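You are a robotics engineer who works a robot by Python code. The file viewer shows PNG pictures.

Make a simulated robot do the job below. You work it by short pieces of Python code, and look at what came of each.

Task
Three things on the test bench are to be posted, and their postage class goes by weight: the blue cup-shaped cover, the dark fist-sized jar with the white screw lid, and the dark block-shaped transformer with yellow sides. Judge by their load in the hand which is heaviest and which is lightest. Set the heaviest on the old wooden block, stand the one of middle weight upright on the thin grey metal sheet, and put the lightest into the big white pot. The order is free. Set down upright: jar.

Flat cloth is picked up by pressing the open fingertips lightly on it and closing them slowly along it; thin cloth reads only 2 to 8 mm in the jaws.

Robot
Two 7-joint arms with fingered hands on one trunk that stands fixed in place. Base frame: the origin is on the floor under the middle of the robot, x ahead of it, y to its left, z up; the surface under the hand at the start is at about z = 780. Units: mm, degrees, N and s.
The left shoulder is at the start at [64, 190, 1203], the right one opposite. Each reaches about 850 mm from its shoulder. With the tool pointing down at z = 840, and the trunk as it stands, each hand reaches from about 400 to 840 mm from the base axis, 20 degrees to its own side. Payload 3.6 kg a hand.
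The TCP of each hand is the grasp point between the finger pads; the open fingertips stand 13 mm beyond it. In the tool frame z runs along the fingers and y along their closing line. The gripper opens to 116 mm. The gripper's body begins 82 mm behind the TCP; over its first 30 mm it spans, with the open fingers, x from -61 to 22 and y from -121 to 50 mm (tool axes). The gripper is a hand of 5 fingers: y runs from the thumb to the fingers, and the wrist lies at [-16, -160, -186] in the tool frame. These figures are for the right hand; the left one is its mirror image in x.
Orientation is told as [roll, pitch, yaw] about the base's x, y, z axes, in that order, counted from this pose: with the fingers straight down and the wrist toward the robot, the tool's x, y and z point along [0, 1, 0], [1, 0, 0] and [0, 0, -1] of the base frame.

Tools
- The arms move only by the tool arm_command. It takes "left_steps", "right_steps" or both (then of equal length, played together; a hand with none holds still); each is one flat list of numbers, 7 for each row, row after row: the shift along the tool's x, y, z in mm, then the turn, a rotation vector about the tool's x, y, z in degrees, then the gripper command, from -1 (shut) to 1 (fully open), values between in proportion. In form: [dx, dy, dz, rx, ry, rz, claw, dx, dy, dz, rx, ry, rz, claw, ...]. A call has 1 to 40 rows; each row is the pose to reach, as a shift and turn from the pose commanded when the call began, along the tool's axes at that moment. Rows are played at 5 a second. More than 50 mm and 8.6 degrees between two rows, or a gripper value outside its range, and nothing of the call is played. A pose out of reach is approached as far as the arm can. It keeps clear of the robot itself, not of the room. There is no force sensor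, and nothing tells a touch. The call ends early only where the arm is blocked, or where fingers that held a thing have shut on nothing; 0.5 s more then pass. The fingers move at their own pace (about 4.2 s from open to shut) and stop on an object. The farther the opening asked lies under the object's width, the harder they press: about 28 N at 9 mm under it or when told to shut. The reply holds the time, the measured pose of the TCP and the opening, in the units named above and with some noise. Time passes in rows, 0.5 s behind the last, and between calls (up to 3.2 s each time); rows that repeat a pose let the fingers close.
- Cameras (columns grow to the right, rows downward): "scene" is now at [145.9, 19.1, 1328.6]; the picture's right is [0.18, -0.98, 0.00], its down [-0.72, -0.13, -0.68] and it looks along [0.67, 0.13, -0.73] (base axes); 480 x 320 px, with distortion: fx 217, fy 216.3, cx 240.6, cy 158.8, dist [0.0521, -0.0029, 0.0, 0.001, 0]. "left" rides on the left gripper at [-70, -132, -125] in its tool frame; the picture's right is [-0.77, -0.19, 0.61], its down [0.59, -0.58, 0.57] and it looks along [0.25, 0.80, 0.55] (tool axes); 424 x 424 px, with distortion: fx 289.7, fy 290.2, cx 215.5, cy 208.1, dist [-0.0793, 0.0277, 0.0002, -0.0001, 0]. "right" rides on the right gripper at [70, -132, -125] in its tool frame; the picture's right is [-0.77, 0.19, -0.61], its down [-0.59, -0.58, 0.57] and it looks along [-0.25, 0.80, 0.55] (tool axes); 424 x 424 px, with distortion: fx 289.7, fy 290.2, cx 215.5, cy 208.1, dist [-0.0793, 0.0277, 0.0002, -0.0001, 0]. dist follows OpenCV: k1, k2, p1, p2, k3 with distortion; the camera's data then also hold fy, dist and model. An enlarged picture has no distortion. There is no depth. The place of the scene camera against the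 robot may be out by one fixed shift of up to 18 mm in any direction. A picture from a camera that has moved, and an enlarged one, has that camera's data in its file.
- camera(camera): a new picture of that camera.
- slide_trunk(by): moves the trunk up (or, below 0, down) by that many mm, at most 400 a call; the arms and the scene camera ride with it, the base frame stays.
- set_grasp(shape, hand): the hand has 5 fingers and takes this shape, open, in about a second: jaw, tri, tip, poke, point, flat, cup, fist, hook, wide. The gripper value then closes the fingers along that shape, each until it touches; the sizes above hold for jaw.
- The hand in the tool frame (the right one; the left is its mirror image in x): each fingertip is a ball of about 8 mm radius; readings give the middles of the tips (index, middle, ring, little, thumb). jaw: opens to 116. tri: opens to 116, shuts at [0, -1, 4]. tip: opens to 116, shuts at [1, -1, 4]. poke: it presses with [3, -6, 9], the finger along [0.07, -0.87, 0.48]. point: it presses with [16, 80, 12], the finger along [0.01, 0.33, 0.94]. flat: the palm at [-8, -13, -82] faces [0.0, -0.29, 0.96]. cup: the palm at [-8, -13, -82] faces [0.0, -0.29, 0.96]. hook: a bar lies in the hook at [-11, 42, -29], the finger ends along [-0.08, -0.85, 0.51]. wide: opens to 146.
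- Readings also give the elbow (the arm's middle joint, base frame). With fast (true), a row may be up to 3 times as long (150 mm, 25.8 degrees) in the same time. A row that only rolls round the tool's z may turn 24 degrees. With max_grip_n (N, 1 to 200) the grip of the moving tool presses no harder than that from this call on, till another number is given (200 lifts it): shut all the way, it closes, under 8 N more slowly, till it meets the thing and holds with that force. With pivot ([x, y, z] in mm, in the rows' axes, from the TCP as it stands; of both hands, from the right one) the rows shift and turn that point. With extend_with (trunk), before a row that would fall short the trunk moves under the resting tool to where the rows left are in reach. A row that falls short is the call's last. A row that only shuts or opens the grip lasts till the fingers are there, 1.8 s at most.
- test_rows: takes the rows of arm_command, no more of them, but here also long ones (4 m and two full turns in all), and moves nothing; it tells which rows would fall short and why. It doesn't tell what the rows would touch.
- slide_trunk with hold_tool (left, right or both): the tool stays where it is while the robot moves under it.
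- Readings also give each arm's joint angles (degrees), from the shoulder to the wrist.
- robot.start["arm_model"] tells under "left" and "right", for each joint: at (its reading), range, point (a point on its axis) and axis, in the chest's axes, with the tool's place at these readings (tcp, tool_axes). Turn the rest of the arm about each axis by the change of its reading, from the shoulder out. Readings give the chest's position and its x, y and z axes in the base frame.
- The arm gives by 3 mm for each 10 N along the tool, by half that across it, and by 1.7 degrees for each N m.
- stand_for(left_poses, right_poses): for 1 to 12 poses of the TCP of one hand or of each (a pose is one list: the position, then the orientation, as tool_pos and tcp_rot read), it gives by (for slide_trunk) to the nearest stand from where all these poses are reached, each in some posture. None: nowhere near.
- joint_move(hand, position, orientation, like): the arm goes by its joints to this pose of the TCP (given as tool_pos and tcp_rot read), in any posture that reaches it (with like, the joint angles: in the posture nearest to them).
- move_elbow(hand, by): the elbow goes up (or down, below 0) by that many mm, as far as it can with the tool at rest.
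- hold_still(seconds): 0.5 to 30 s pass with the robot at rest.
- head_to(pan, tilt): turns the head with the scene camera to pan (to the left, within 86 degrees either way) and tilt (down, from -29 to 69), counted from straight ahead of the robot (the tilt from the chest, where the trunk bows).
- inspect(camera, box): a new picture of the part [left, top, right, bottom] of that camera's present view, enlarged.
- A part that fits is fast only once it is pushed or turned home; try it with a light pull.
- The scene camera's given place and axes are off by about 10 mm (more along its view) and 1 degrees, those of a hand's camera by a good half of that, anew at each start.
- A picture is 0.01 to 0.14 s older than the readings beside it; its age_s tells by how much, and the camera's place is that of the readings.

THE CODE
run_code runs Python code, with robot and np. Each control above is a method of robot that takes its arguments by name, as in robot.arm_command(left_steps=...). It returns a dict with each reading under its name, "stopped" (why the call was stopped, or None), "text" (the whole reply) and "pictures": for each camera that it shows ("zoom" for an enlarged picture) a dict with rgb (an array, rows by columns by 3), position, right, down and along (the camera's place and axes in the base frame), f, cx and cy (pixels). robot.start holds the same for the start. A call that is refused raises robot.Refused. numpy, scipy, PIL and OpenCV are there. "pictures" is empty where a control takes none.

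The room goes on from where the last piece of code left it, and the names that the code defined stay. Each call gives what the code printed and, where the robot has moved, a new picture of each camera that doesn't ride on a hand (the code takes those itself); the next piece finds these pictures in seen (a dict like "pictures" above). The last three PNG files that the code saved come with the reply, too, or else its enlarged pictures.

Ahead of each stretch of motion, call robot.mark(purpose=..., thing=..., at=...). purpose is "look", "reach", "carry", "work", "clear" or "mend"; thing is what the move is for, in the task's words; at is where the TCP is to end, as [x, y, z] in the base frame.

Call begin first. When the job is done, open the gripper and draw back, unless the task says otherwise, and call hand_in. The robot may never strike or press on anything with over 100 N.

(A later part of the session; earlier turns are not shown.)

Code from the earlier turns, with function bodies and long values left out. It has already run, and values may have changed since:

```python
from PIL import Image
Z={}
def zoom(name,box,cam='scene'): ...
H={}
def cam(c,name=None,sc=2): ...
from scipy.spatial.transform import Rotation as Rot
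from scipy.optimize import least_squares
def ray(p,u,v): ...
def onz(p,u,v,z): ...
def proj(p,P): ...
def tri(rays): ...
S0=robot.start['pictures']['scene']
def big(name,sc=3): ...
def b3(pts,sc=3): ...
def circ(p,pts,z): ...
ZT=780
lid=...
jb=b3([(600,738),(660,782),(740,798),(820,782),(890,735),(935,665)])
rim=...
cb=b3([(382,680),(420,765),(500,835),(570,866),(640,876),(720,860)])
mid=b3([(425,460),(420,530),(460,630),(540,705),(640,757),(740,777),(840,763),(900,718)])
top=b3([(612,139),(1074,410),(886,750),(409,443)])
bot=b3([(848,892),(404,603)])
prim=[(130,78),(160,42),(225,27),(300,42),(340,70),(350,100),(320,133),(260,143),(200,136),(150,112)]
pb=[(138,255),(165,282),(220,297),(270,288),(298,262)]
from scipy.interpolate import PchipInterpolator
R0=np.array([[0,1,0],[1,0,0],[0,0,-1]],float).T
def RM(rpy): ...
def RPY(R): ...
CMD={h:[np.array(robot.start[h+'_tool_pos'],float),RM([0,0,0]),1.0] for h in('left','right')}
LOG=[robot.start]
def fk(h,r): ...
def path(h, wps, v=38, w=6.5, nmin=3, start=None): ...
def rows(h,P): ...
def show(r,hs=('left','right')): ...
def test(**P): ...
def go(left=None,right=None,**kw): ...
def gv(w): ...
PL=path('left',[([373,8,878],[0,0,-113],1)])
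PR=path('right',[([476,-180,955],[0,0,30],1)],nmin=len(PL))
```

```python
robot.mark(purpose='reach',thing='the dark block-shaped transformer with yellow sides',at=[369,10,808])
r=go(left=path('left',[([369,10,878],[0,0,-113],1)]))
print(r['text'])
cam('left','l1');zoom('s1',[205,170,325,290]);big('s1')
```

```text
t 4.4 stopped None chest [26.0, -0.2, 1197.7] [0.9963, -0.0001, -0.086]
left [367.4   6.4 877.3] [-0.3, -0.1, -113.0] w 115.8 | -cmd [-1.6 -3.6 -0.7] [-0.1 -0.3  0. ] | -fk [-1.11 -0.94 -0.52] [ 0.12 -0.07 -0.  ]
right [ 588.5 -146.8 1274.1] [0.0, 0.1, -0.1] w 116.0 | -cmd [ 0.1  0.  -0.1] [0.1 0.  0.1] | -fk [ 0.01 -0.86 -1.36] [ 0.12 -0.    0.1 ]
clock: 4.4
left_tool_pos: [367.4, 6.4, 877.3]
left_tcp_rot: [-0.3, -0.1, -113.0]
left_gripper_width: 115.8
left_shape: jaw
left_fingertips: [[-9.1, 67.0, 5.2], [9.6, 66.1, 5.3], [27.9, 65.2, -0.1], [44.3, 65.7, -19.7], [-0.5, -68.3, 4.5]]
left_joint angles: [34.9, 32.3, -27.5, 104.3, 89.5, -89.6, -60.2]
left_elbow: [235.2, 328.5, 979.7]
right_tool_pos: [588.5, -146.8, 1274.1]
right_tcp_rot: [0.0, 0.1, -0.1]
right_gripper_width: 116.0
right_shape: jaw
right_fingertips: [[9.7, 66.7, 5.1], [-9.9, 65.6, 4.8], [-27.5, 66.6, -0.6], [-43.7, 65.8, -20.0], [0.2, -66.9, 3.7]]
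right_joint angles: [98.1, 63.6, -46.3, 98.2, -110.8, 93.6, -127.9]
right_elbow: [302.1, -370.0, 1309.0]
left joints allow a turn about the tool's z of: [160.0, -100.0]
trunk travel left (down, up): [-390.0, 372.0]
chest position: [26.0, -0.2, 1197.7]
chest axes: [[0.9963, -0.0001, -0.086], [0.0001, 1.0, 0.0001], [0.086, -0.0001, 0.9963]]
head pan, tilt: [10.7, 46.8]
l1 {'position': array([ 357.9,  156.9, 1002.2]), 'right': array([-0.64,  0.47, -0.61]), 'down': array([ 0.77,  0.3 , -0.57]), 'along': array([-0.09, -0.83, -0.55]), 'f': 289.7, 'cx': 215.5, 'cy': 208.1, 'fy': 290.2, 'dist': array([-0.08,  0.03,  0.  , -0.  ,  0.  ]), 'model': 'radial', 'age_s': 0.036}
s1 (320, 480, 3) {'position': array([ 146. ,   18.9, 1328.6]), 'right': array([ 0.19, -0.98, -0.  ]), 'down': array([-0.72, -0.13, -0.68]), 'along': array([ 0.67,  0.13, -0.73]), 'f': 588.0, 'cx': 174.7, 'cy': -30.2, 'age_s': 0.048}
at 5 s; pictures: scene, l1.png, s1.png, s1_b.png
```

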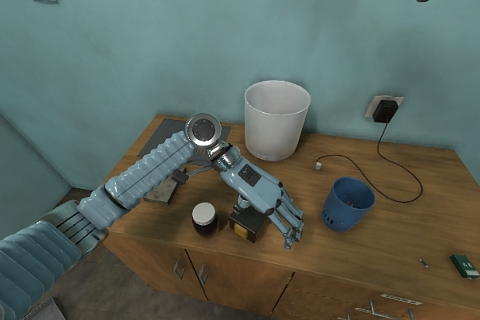

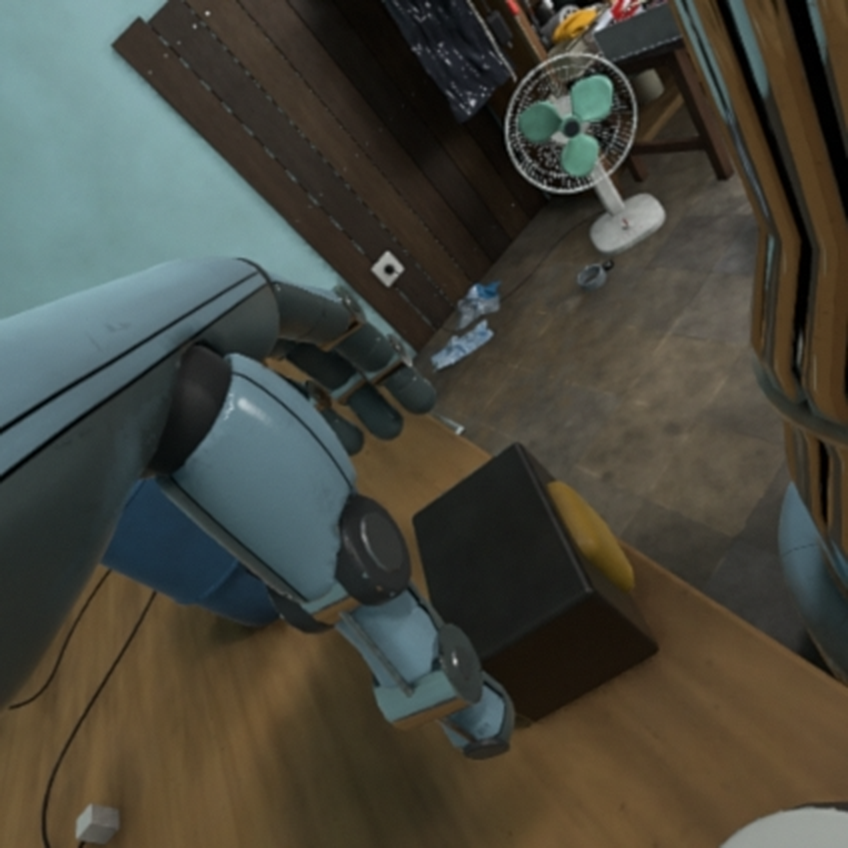

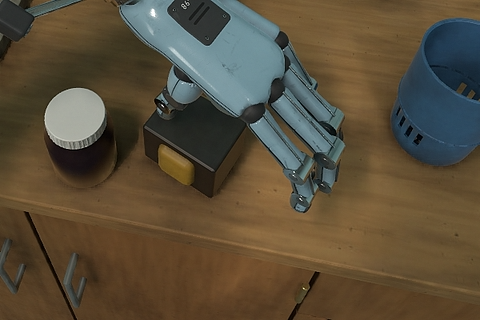

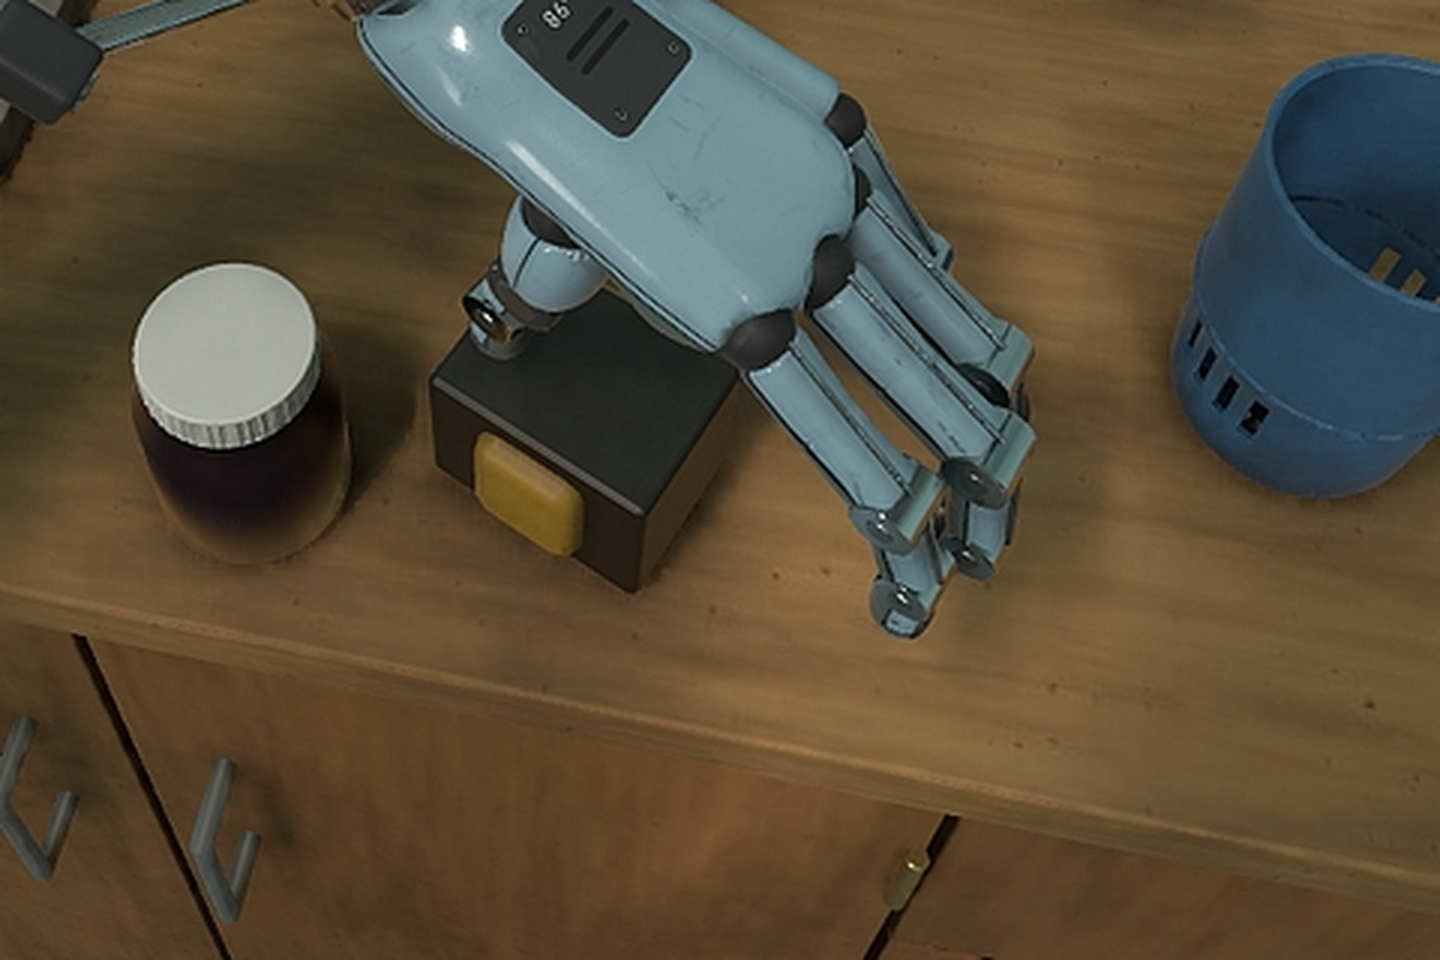

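```python
lt=b3([(411,518),(518,441),(591,592)],2); lb=b3([(661,650),(533,722)],2)
for a,b in zip(top[1:],lt): print(tri([ray(Z['tr'],*a),ray(H['l1'],*b)]),onz(H['l1'],*b,834),onz(Z['tr'],*a,834))
print(tri([ray(Z['tr'],*bot[1]),ray(H['l1'],*lb[0])]),[onz(H['l1'],*b,780) for b in lb])
def tips(h,r):
    return np.array(r[h+'_fingertips'])@RM(r[h+'_tcp_rot']).T+r[h+'_tool_pos']
print(proj(H['l1'],tips('left',r))*2+.5);print(proj(Z['s1'],tips('left',r))*3+1)
print(proj(H['l0'],tips('left',robot.start))*2+.5)
def boxpts(x):
    c=np.array([x[0],x[1],0]);a=np.radians(x[2]);u=np.array([np.cos(a),np.sin(a),0]);v=np.array([-np.sin(a),np.cos(a),0])
    f=lambda i,j,z:c+u*i*x[3]/2+v*j*x[4]/2+[0,0,z]
    return np.array([f(1,-1,x[5]),f(-1,-1,x[5]),f(-1,1,x[5]),f(-1,1,780),f(1,1,780)])
f=least_squares(lambda x:(proj(H['l1'],boxpts(x))-np.array(lt+lb)).ravel(),[373,8,-23,58,78,834]);print(f.x,f.fun)
```

```text
(array([376.23, -37.43, 848.37]), [np.float64(1.3), np.float64(1.3)]) [376.66 -54.4  834.  ] [384.55 -39.57 834.  ]
(array([324.53, -15.16, 848.97]), [np.float64(1.2), np.float64(1.2)]) [320.27 -30.82 834.  ] [331.31 -16.86 834.  ]
(array([353.59,  54.  , 850.69]), [np.float64(0.9), np.float64(0.9)]) [352.28  43.42 834.  ] [361.76  54.75 834.  ]
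(array([352.62,  54.24, 796.74]), [np.float64(0.9), np.float64(0.9)]) [array([351.45,  46.55, 780.  ]), array([406.36,  23.28, 780.  ])]
[[423.34 398.14]
 [390.82 425.28]
 [351.47 444.26]
 [291.57 440.91]
 [490.66 718.22]]
[[ 933.87  649.74]
 [ 960.84  587.53]
 [ 989.88  520.44]
 [1031.28  438.56]
 [ 512.11  357.75]]
[[423.91 404.99]
 [390.95 432.31]
 [351.1  451.42]
 [290.48 448.05]
 [492.28 735.51]]
[363.97  -1.09 -22.99  59.25  78.24 838.61] [ 0.1  -0.18  0.    0.17  0.4  -0.6  -0.49  0.51 -0.07  0.22]
at 5 s; pictures: none, as the robot has not moved
```

```python
r=robot.hold_still(seconds=0.5);LOG.append(r);show(r);tareT=r
print(r['left_joint angles'])
cam('left','l1b')
zoom('ltips',[140,150,240,250],'left');zoom('lthumb',[195,305,285,395],'left');zoom('stips',[262,200,322,260])
for n in('ltips','lthumb','stips'):big(n,2)
```

```text
t 5.2 stopped None chest [26.0, -0.2, 1197.7] [0.9963, 0.0001, -0.086]
left [367.5   6.8 877.6] [-0.2, -0.2, -112.8] w 115.8 | -cmd [-1.5 -3.2 -0.4] [-0.2 -0.2 -0.2] | -fk [-1.28 -1.61 -0.01] [-0.09  0.04 -0.01]
right [ 588.5 -146.7 1274.1] [0.0, 0.1, -0.1] w 116.0 | -cmd [ 0.1  0.1 -0.1] [0.1 0.  0.1] | -fk [-0.13 -0.6  -0.45] [ 0.02 -0.    0.08]
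[34.8, 32.4, -27.4, 104.4, 89.4, -89.6, -60.1]
l1b {'position': array([ 357.6,  159.2, 1002.1]), 'right': array([-0.64,  0.47, -0.61]), 'down': array([ 0.76,  0.3 , -0.57]), 'along': array([-0.08, -0.83, -0.55]), 'f': 289.7, 'cx': 215.5, 'cy': 208.1, 'fy': 290.2, 'dist': array([-0.08,  0.03,  0.  , -0.  ,  0.  ]), 'model': 'radial', 'age_s': 0.025}
ltips (424, 424, 3) {'position': array([ 357.6,  159.2, 1002.1]), 'right': array([-0.64,  0.47, -0.61]), 'down': array([ 0.76,  0.3 , -0.57]), 'along': array([-0.08, -0.83, -0.55]), 'f': 1220.4, 'cx': 320.5, 'cy': 246.4, 'age_s': 0.025}
lthumb (424, 424, 3) {'position': array([ 357.6,  159.2, 1002.1]), 'right': array([-0.64,  0.47, -0.61]), 'down': array([ 0.76,  0.3 , -0.57]), 'along': array([-0.08, -0.83, -0.55]), 'f': 1289.6, 'cx': 98.9, 'cy': -434.5, 'age_s': 0.025}
stips (320, 480, 3) {'position': array([ 145.9,   18.9, 1328.6]), 'right': array([ 0.19, -0.98, -0.  ]), 'down': array([-0.72, -0.13, -0.68]), 'along': array([ 0.67,  0.13, -0.73]), 'f': 1169.0, 'cx': -33.9, 'cy': -220.6, 'age_s': 0.024}
at 5 s; pictures: scene, ltips_b.png, lthumb_b.png, stips_b.png
```

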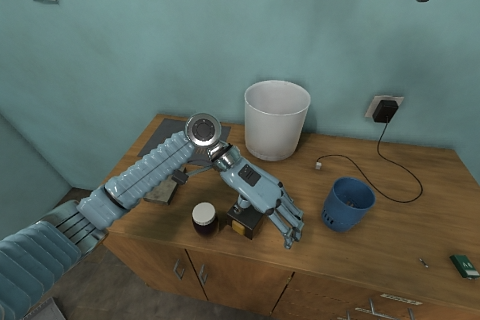

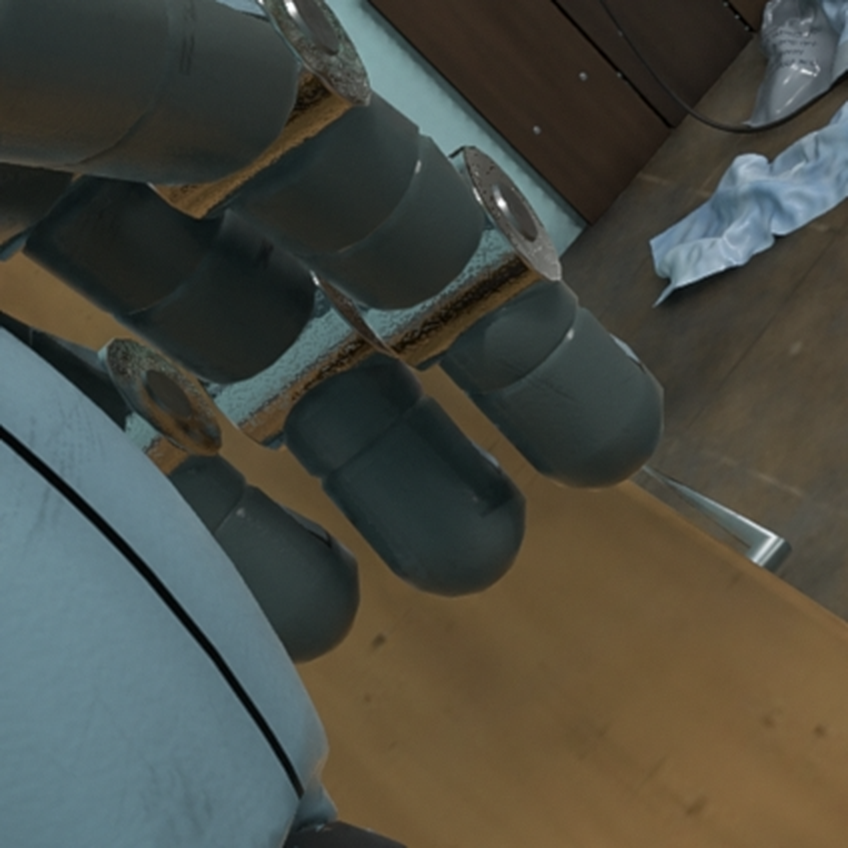

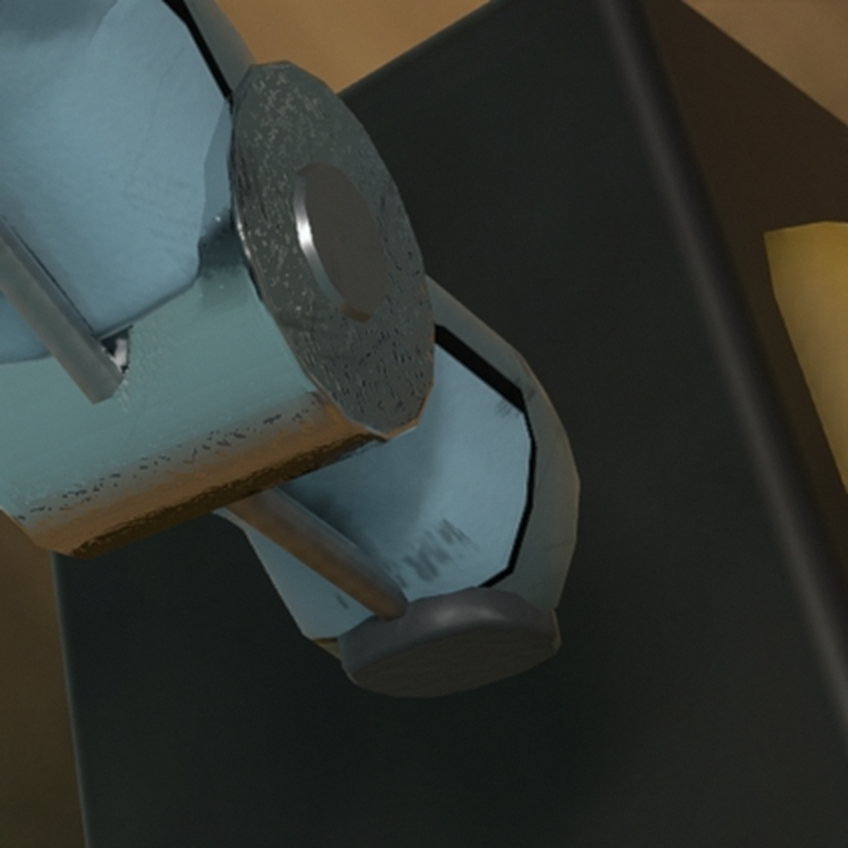

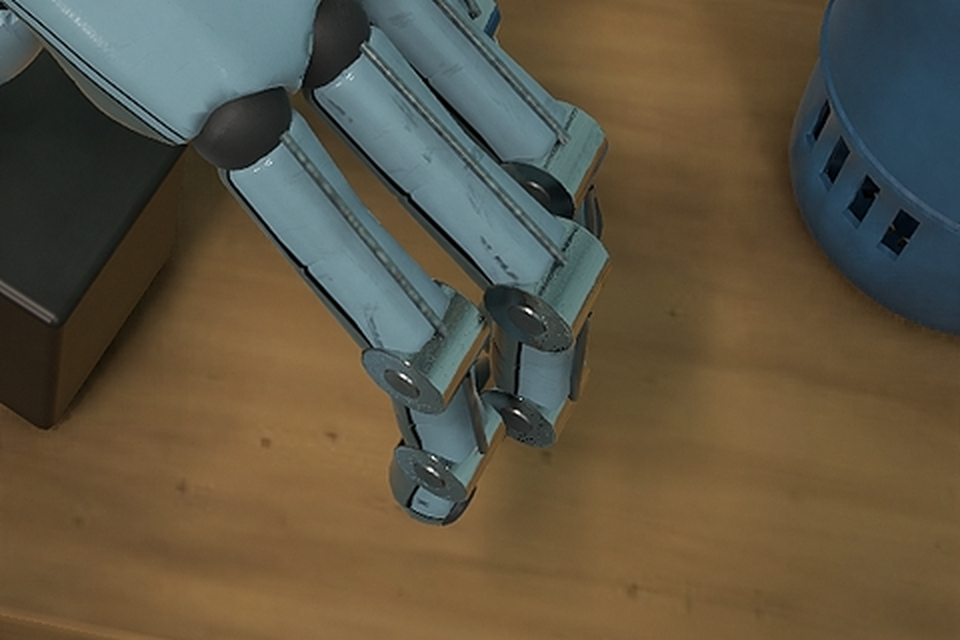

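```python
def orth(M):
    U,_,V=np.linalg.svd(M);return U@V
def camR(p): return orth(np.array([p['right'],p['down'],p['along']]).T)
MOUNT={h:(np.array([s*70,-132,-125.]),RM(robot.start[h+'_tcp_rot']).T@camR(H[n])) for h,s,n in(('left',-1,'l0'),('right',1,'r0'))}
E={k:np.zeros(6) for k in('scene','left','right')}
def fix(p,c='scene',r=None,E_=None):
    e=(E_ or E)[c];q=dict(p);dR=Rot.from_rotvec(np.radians(e[3:])).as_matrix()
    if c=='scene': pos=np.array(p['position'])+e[:3];R=camR(p)@dR
    else:
        Rt=RM(r[c+'_tcp_rot']);pos=r[c+'_tool_pos']+Rt@(MOUNT[c][0]+e[:3]);R=Rt@MOUNT[c][1]@dR
    q.update(position=pos,right=R[:,0],down=R[:,1],along=R[:,2]);return q
st=robot.start;r1=LOG[1]
V={'sheet':(Z['sheet'],'scene',None),'block':(Z['block'],'scene',None),'tr':(Z['tr'],'scene',None),'S0':(S0,'scene',None),'stips':(Z['stips'],'scene',None),
   'cup':(Z['cup'],'scene',None),'jar':(Z['jar'],'scene',None),'pot':(Z['pot'],'scene',None),
   'l0':(H['l0'],'left',st),'r0':(H['r0'],'right',st),'l1':(H['l1'],'left',r1),'ltips':(Z['ltips'],'left',tareT),'lthumb':(Z['lthumb'],'left',tareT)}
b2=lambda u,v:b3([(u,v)],2)[0];b33=lambda u,v:b3([(u,v)],3)[0]
print(onz(fix(*V['ltips']),*b2(378,640),780),[onz(Z['stips'],*b2(*q),780) for q in[(332,435),(265,441),(182,486),(546,455),(674,313),(632,591)]])
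print([onz(Z['cup'],*b33(*q),780) for q in[(1112,848),(1145,802),(1043,588),(697,932),(227,842)]])
# free points: (height above the bench or None, [(view,uv,sigma px)])
PTS=[(1,[('sheet',(147,52),1),('l0',b2(526,573),.7)]),(1,[('sheet',(441,88),1),('l0',b2(721,446),.7)]),(1,[('sheet',(28,218),1),('l0',b2(595,749),.7)]),
 (None,[('block',(216,48),1.5),('l0',b2(710,719),.7)]),(None,[('block',(340,69),1.5),('l0',b2(784,679),1)]),
 (None,[('S0',b33(955,496),.5),('r0',b2(135,700),.7),('l1',b2(98,824),1)]),
 (0,[('sheet',(117,31),2),('l0',b2(493,574),1)]),(0,[('S0',b33(1362,449),.7),('r0',b2(514,737),1)])]
KNOWN=[('ltips',b2(587,412),tips('left',tareT)[0],3),('ltips',b2(450,520),tips('left',tareT)[1],3),('ltips',b2(285,588),tips('left',tareT)[2],3),('lthumb',b2(440,515),tips('left',tareT)[4],12),
 ('stips',b2(430,483),tips('left',tareT)[0],2),
 ('r0',b2(454,391),tips('right',st)[0],1),('r0',b2(487,419),tips('right',st)[1],1),('r0',b2(527,435),tips('right',st)[2],1),('r0',b2(392,722),tips('right',st)[4],3)]
EXTRA=[]
def BA():
    def unpack(x): return {k:x[6*i:6*i+6] for i,k in enumerate(('scene','left','right'))}
    def res(x):
        e=unpack(x);zt=x[18];C={k:fix(*v,E_=e) for k,v in V.items()};o=[]
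        o+=list(e['scene']/[9,9,9,.8,.8,.8])+list(e['left']/[4,4,4,.5,.5,.5])+list(e['right']/[4,4,4,.5,.5,.5])+[(zt-780)/5]
        B=x[19:25];c=np.array([B[0],B[1],0]);a=np.radians(B[2]);u=np.array([np.cos(a),np.sin(a),0]);v=np.array([-np.sin(a),np.cos(a),0])
        f=lambda i,j,z:c+u*i*B[3]/2+v*j*B[4]/2+[0,0,z]
        o+=list((proj(C['l1'],[f(1,-1,B[5]),f(-1,-1,B[5]),f(-1,1,B[5]),f(-1,1,zt),f(1,1,zt)])-np.array(lt+lb)).ravel()/1)
        o+=list((proj(C['tr'],[f(1,1,B[5]),f(1,-1,B[5]),f(-1,-1,B[5]),f(-1,1,B[5]),f(-1,-1,zt),f(-1,1,zt)])-np.array(top+bot)).ravel()/1.3)
        for i,(h,obs) in enumerate(PTS):
            X=x[25+3*i:28+3*i]
            if h is not None:o.append((X[2]-zt-h)/.7)
            for n,uv,s in obs:o+=list((proj(C[n],X)[0]-uv)/s)
        for n,uv,X,s in KNOWN:o+=list((proj(C[n],X)[0]-uv)/s)
        for g in EXTRA:o+=list(g(C,zt))
        return np.array(o)
    x0=np.r_[np.zeros(18),780,370,4,-23,58,78,836,np.ravel([tri([ray(fix(*V[n]),*uv) for n,uv,s in obs])[0] for h,obs in PTS])]
    f=least_squares(res,x0);sd=np.sqrt(np.diag(np.linalg.inv(f.jac.T@f.jac)))
    E.update(unpack(f.x));print(E,'\nzt',f.x[18],sd[18],'\nbox',f.x[19:25],sd[19:25],'\n',f.x[25:].reshape(-1,3),'\nrms',np.sqrt((f.fun**2).mean()),np.abs(f.fun).max());return f
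f=BA()
```

```text
[ 367.69 -215.04  780.  ] [array([388.96, -31.98, 780.  ]), array([384.55, -16.42, 780.  ]), array([370.24,   1.76, 780.  ]), array([393.52, -82.11, 780.  ]), array([ 435.35, -112.88,  780.  ]), array([ 365.41, -101.61,  780.  ])]
[array([ 465.76, -279.72,  780.  ]), array([ 476.92, -288.16,  780.  ]), array([ 522.62, -278.53,  780.  ]), array([ 433.63, -199.07,  780.  ]), array([ 435.53, -112.5 ,  780.  ])]
{'scene': array([-11.59,  -7.14,   6.84,  -0.1 ,  -0.13,  -0.4 ]), 'left': array([ 0.54, -2.52,  0.85, -0.48,  0.16, -0.28]), 'right': array([-0.93,  1.23,  6.38, -0.47, -0.4 , -0.33])} 
zt 778.2931761323072 1.461625236360305 
box [362.88   0.18 -22.34  58.52  78.68 836.7 ] [0.47 0.72 0.33 0.55 0.57 1.03] 
 [[ 812.7   470.66  779.3 ]
 [ 814.56  182.44  779.17]
 [ 587.3   470.    779.35]
 [ 556.8   350.32  801.09]
 [ 558.73  277.52  797.12]
 [ 658.95 -150.52  788.24]
 [ 840.55  515.2   778.29]
 [ 836.94 -616.13  778.3 ]] 
rms 0.4880367036684275 1.7055924304439714
at 5 s; pictures: none, as the robot has not moved
```

```python
def griprow(h,w,n=1,start=None):
    p,R,_=start or CMD[h];return [(p,R,gv(w))]*n
P=path('left',[([361,6,850],[0,0,-112.6],1),([359.8,5.4,814],[0,0,-112.5],gv(102))],v=22)
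r=go(left=P+griprow('left',62,1,P[-1]));gT=r
print(r['left_fingertips'])
cam('left','l2');zoom('s2',[215,190,305,280]);big('s2',2)
```

```text
t 6.7 stopped stopped in row 6 (left hand): the arm was blocked; the commanded pose is now the measured one chest [26.8, -1.3, 1196.9] [0.9963, -0.0004, -0.0863]
left [364.6   2.7 846.5] [0.6, 6.0, -112.0] w 103.3 | -cmd [ 4.8 -2.7 32.5] [ 6.    0.57 -0.47] | -fk [ 0.65  0.96 -0.53] [0.01 0.16 0.01]
right [ 590.  -147.2 1274.5] [0.1, 0.1, -0.2] w 116.0 | -cmd [ 1.6 -0.4  0.3] [0.1 0.1 0.2] | -fk [0.88 0.61 0.46] [-0.07  0.09  0.16]
clock: 6.7
left_tool_pos: [364.6, 2.7, 846.5]
left_tcp_rot: [0.6, 6.0, -112.0]
left_gripper_width: 103.3
left_shape: jaw
left_fingertips: [[-8.3, 56.3, 7.1], [9.6, 59.8, 4.8], [28.6, 62.5, -0.8], [44.3, 64.2, -18.1], [-0.2, -58.1, 6.8]]
left_joint angles: [34.2, 31.9, -32.1, 106.6, 81.6, -87.5, -57.6]
left_elbow: [230.9, 325.2, 970.9]
right_tool_pos: [590.0, -147.2, 1274.5]
right_tcp_rot: [0.1, 0.1, -0.2]
right_gripper_width: 116.0
right_shape: jaw
right_fingertips: [[9.7, 66.7, 5.1], [-9.9, 65.6, 4.8], [-27.5, 66.6, -0.6], [-43.7, 65.8, -20.0], [0.2, -66.9, 3.7]]
right_joint angles: [98.1, 63.6, -46.3, 98.1, -110.7, 93.7, -128.0]
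right_elbow: [301.2, -373.1, 1307.7]
left joints allow a turn about the tool's z of: [160.0, -90.0]
trunk travel left (down, up): [-391.0, 371.0]
chest position: [26.8, -1.3, 1196.9]
chest axes: [[0.9963, -0.0004, -0.0863], [0.0004, 1.0, 0.0009], [0.0863, -0.0009, 0.9963]]
head pan, tilt: [10.7, 46.7]
stopped in row 6 (left hand): the arm was blocked; the commanded pose is now the measured one
[[-8.3, 56.3, 7.1], [9.6, 59.8, 4.8], [28.6, 62.5, -0.8], [44.3, 64.2, -18.1], [-0.2, -58.1, 6.8]]
l2 {'position': array([343.6, 140.9, 983.4]), 'right': array([-0.62,  0.52, -0.6 ]), 'down': array([ 0.79,  0.36, -0.5 ]), 'along': array([-0.04, -0.78, -0.63]), 'f': 289.7, 'cx': 215.5, 'cy': 208.1, 'fy': 290.2, 'dist': array([-0.08,  0.03,  0.  , -0.  ,  0.  ]), 'model': 'radial', 'age_s': 0.043}
s2 (320, 480, 3) {'position': array([ 145.9,   18.8, 1328.4]), 'right': array([ 0.18, -0.98, -0.  ]), 'down': array([-0.72, -0.13, -0.69]), 'along': array([ 0.67,  0.13, -0.73]), 'f': 783.8, 'cx': 170.5, 'cy': -112.4, 'age_s': 0.045}
at 7 s; pictures: scene, l2.png, s2.png, s2_b.png
```

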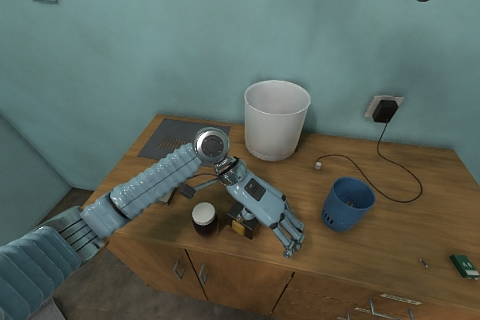

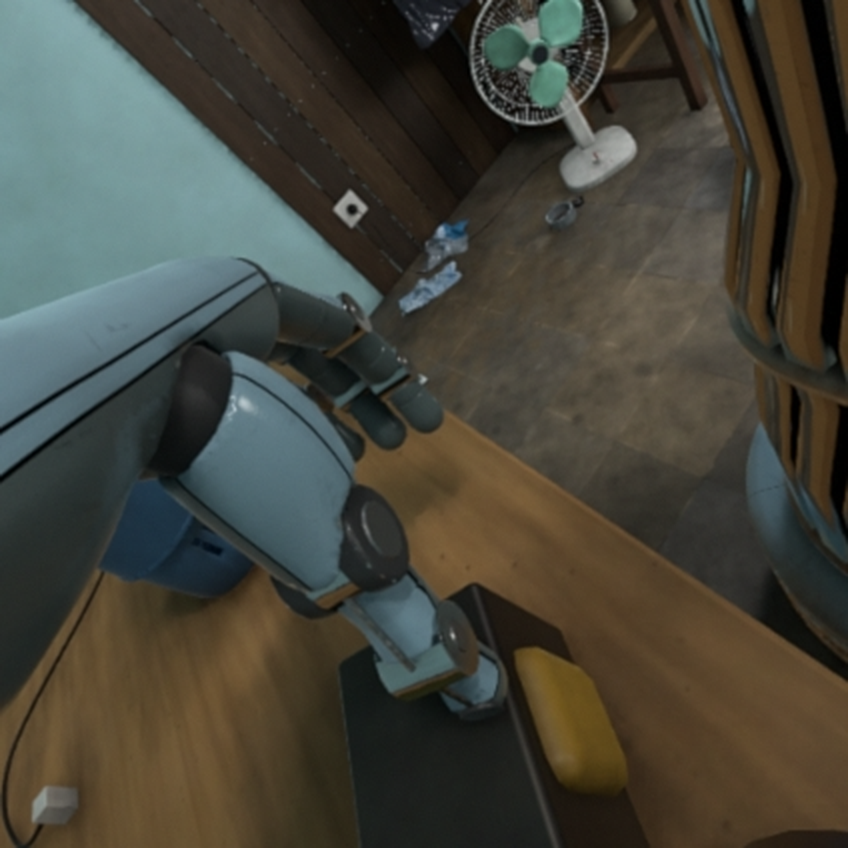

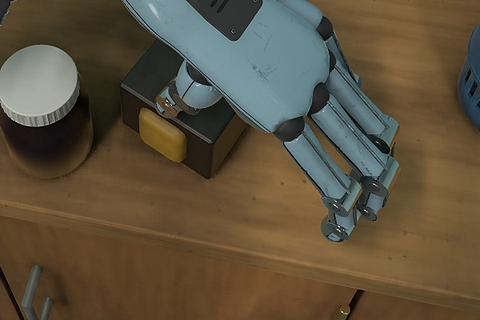

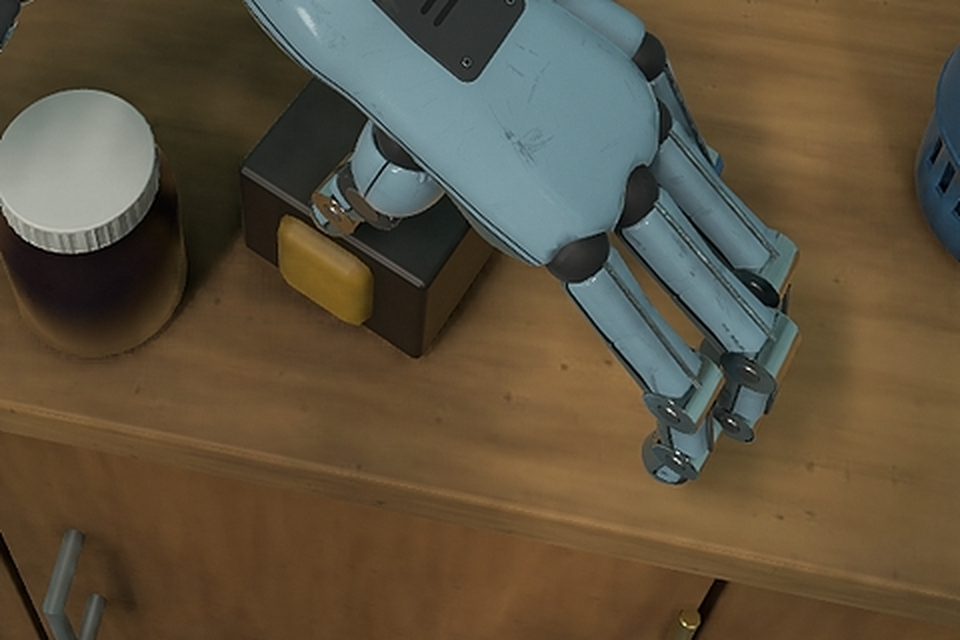

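```python
CMD['left']=[np.array(r['left_tool_pos']),RM(r['left_tcp_rot']),gv(103)]
zoom('tr2',[218,196,272,246]);big('tr2')
Image.fromarray(H['l1b']['rgb']).resize((848,848),Image.LANCZOS).save('l1b.png')
cam('scene','sc2',3);
```

```text
tr2 (320, 480, 3) {'position': array([ 145.9,   18.7, 1328.5]), 'right': array([ 0.18, -0.98, -0.  ]), 'down': array([-0.72, -0.13, -0.69]), 'along': array([ 0.67,  0.13, -0.73]), 'f': 1400.9, 'cx': 211.7, 'cy': -240.3, 'age_s': 0.042}
sc2 {'position': array([ 145.9,   18.7, 1328.5]), 'right': array([ 0.18, -0.98, -0.  ]), 'down': array([-0.72, -0.13, -0.69]), 'along': array([ 0.67,  0.13, -0.73]), 'f': 217.0, 'cx': 240.6, 'cy': 158.8, 'fy': 216.3, 'dist': array([ 0.05, -0.  ,  0.  ,  0.  ,  0.  ]), 'model': 'radial', 'age_s': 0.042}
at 7 s; pictures: tr2_b.png, l1b.png, sc2.png
```

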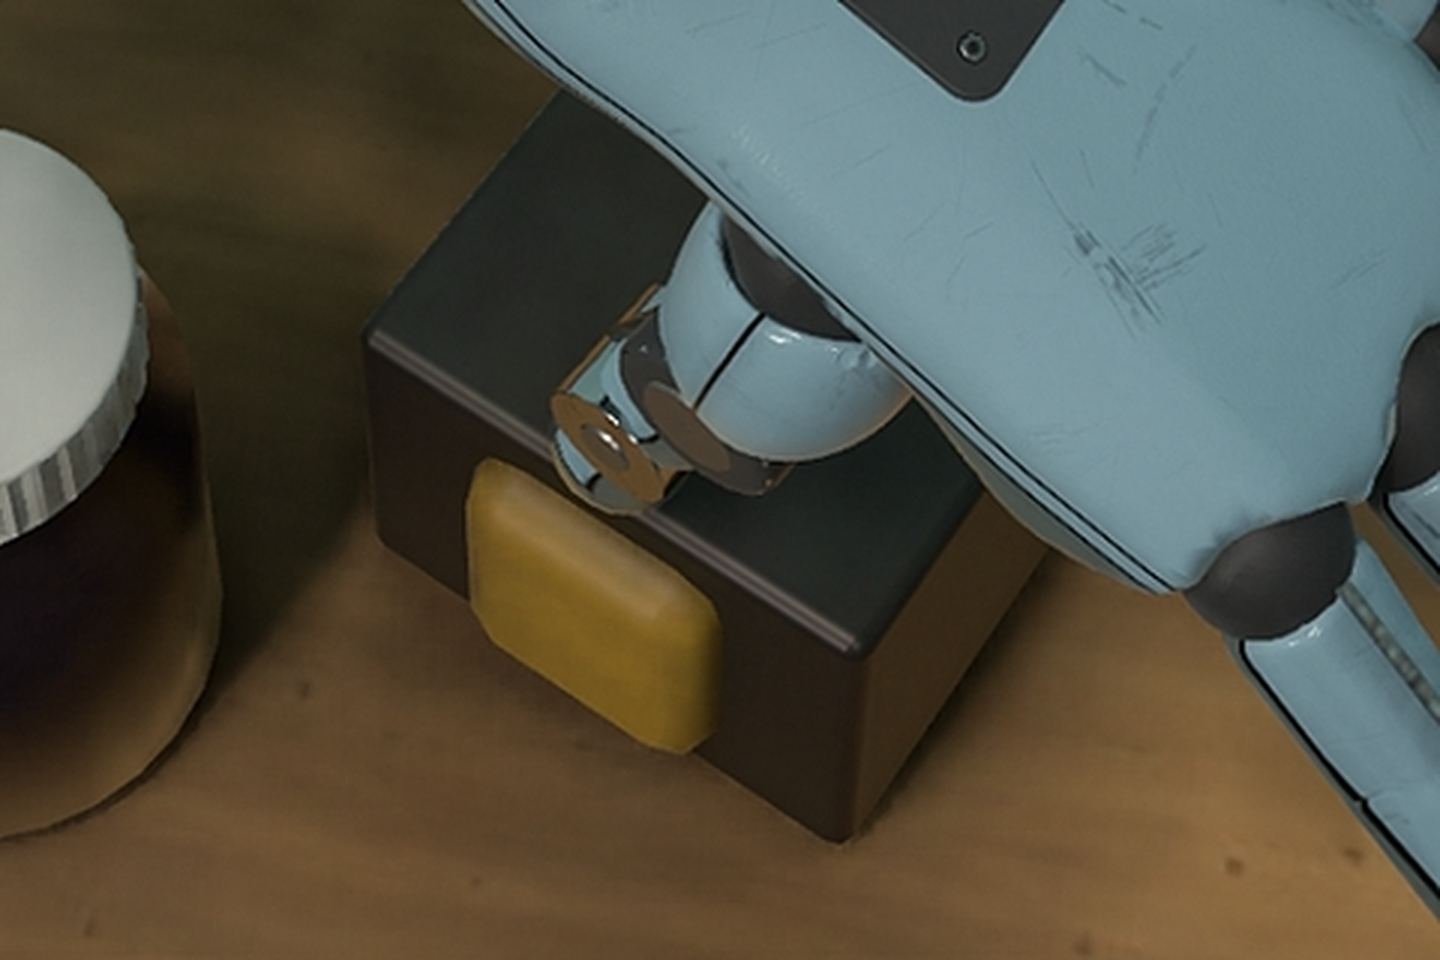

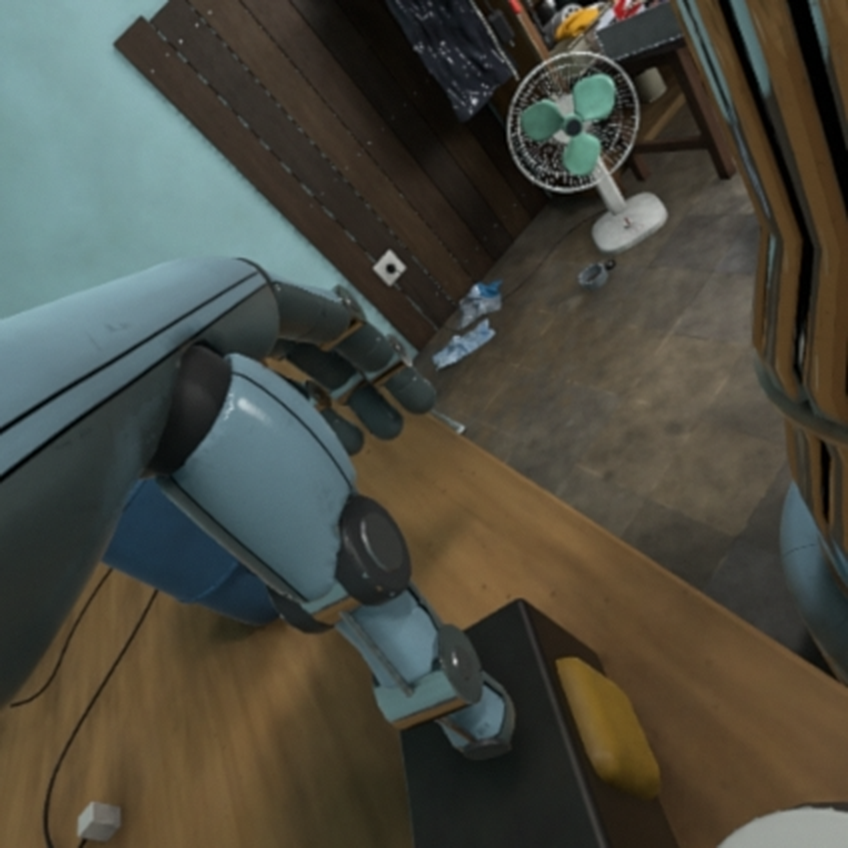

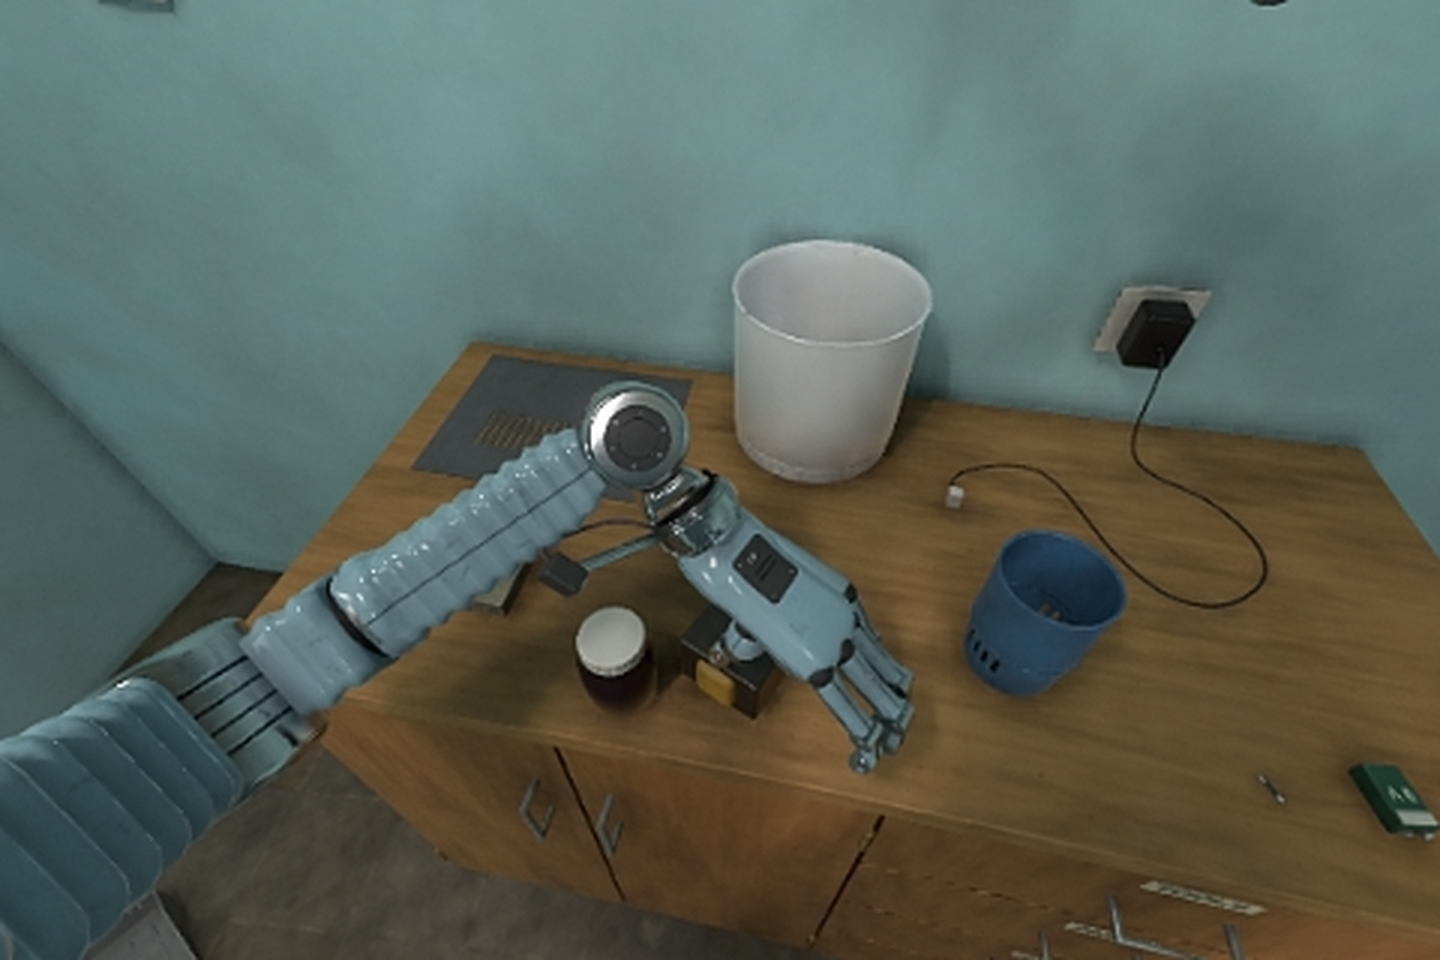

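```python
ZT=778.5
def bx(x,ijz,L=(58.5,78.7)):
    c=np.array([x[0],x[1],0]);a=np.radians(x[2]);u=np.array([np.cos(a),np.sin(a),0]);v=np.array([-np.sin(a),np.cos(a),0])
    return np.array([c+u*i*L[0]/2+v*j*L[1]/2+[0,0,z] for i,j,z in ijz])
C2=fix(Z['tr2'])
f=least_squares(lambda x:(proj(C2,bx(x,[(-1,1,836.7),(-1,-1,836.7),(-1,-1,ZT),(-1,1,ZT)]))-b3([(361,333),(860,657),(843,850),(377,543)])).ravel(),[410,50,-25]);print(f.x,f.fun)
C3=fix(H['l1b'],'left',tareT)
f=least_squares(lambda x:(proj(C3,bx(x,[(-1,-1,836.7)]))-b3([(521,596)],2)).ravel().tolist()+[x[2]-f.x[2]],[410,50,-25]);print(f.x,f.fun)
C4=fix(H['l2'],'left',gT)
f=least_squares(lambda x:(proj(C4,bx(x,[(-1,-1,836.7),(1,-1,836.7)]))-b3([(474,580),(338,664)],2)).ravel(),[410,50,-25]);print(f.x,f.fun)
print(tips('left',gT))
print('jar base',circ(fix(Z['jar']),jb,ZT+3),[(z,circ(fix(Z['jar']),lid,z)[0]) for z in(862,868,874)])
print('cup base',circ(fix(Z['cup']),cb,ZT+8),[(z,circ(fix(Z['cup']),rim,z)[0]) for z in(905,912,920)])
print('block',[onz(fix(Z['block']),*q,800) for q in[(216,48),(340,69),(238,274),(96,245)]],[onz(fix(Z['block']),*q,ZT) for q in[(247,293),(107,264)]])
print('pot base',circ(fix(Z['pot']),pb,ZT+3))
rr=b3([(0,328),(60,324),(140,350),(195,400),(212,455),(185,510),(130,537),(70,543),(0,524)],2);lr=b3([(846,181),(790,205),(750,245),(736,285),(755,325),(800,342),(846,347)],2)
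for z in(970,975,980,985,990):print(z,circ(fix(Z['pot']),prim,z),circ(fix(*V['r0']),rr,z),circ(fix(*V['l0']),lr,z))
```

```text
[410.52  51.29 -23.6 ] [-1.02  0.23  0.77  0.5   0.35  0.26 -0.15 -1.23]
[410.    51.31 -23.6 ] [ 0. -0.  0.]
[411.65  53.33 -23.29] [ 0.01 -0.   -0.02  0.  ]
[[336.28 -45.44 833.47]
 [351.45 -55.6  835.58]
 [367.78 -65.75 841.06]
 [380.85 -74.82 858.25]
 [386.39  56.98 845.81]]
jar base (array([376.58, 148.34,  31.82]), np.float64(0.11)) [(862, array([379.31, 149.34,  26.62])), (868, array([376.21, 147.6 ,  26.28])), (874, array([373.1 , 145.86,  25.94]))]
cup base (array([ 470.8 , -189.55,   39.15]), np.float64(0.35)) [(905, array([ 476.33, -192.63,   46.67])), (912, array([ 470.76, -189.3 ,   45.91])), (920, array([ 464.41, -185.5 ,   45.05]))]
block [array([557.74, 350.96, 800.  ]), array([556.43, 276.12, 800.  ]), array([421.05, 276.96, 800.  ]), array([423.02, 353.11, 800.  ])] [array([423.11, 278.59, 778.5 ]), array([425.16, 355.69, 778.5 ])]
pot base (array([746.61,  16.83,  94.47]), np.float64(0.43))
970 (array([758.4 ,  15.67, 102.02]), np.float64(2.59)) (array([752.76,  19.47, 102.42]), np.float64(2.4)) (array([760.24,   7.58, 106.39]), np.float64(3.06))
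975 (array([749.86,  15.62, 100.62]), np.float64(2.55)) (array([749.28,  18.32, 101.21]), np.float64(2.37)) (array([755.49,  10.62, 105.11]), np.float64(3.02))
980 (array([741.32,  15.57,  99.23]), np.float64(2.51)) (array([745.79,  17.18, 100.  ]), np.float64(2.34)) (array([750.74,  13.67, 103.83]), np.float64(2.99))
985 (array([732.78,  15.52,  97.83]), np.float64(2.48)) (array([742.31,  16.03,  98.79]), np.float64(2.31)) (array([745.99,  16.71, 102.55]), np.float64(2.95))
990 (array([724.24,  15.47,  96.44]), np.float64(2.44)) (array([738.83,  14.89,  97.58]), np.float64(2.29)) (array([741.24,  19.76, 101.27]), np.float64(2.91))
at 7 s; pictures: none, as the robot has not moved
```

```python
robot.mark(purpose='mend',thing='the dark block-shaped transformer with yellow sides',at=[407,53,872])
r=go(left=path('left',[([369,8,868],[0,2,-112.5],1),([407.3,53,872],[0,0,-113.5],1)],v=24));tareT=r
cam('left','l3');zoom('s3',[190,170,300,270]);big('s3',2)
```

```text
t 8.7 stopped None chest [26.8, -0.5, 1197.8] [0.9963, 0.0, -0.086]
left [407.8  53.5 868.1] [0.1, -2.4, -113.7] w 116.0 | -cmd [ 0.5  0.5 -3.9] [-2.4  0.1  0.2] | -fk [-0.18  0.83 -0.39] [-0.01 -0.    0.05]
right [ 589.  -146.3 1275.1] [0.0, 0.1, -0.1] w 116.0 | -cmd [0.6 0.5 0.9] [0.1 0.  0.1] | -fk [-0.04 -0.39 -0.26] [ 0.04 -0.04  0.15]
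l3 {'position': array([397.3, 207.9, 986.9]), 'right': array([-0.64,  0.46, -0.62]), 'down': array([ 0.76,  0.27, -0.59]), 'along': array([-0.1 , -0.85, -0.52]), 'f': 289.7, 'cx': 215.5, 'cy': 208.1, 'fy': 290.2, 'dist': array([-0.08,  0.03,  0.  , -0.  ,  0.  ]), 'model': 'radial', 'age_s': 0.04}
s3 (320, 480, 3) {'position': array([ 145.9,   19. , 1328.6]), 'right': array([ 0.19, -0.98, -0.  ]), 'down': array([-0.72, -0.14, -0.68]), 'along': array([ 0.67,  0.13, -0.73]), 'f': 702.2, 'cx': 226.1, 'cy': -36.3, 'age_s': 0.039}
at 9 s; pictures: scene, l3.png, s3.png, s3_b.png
```

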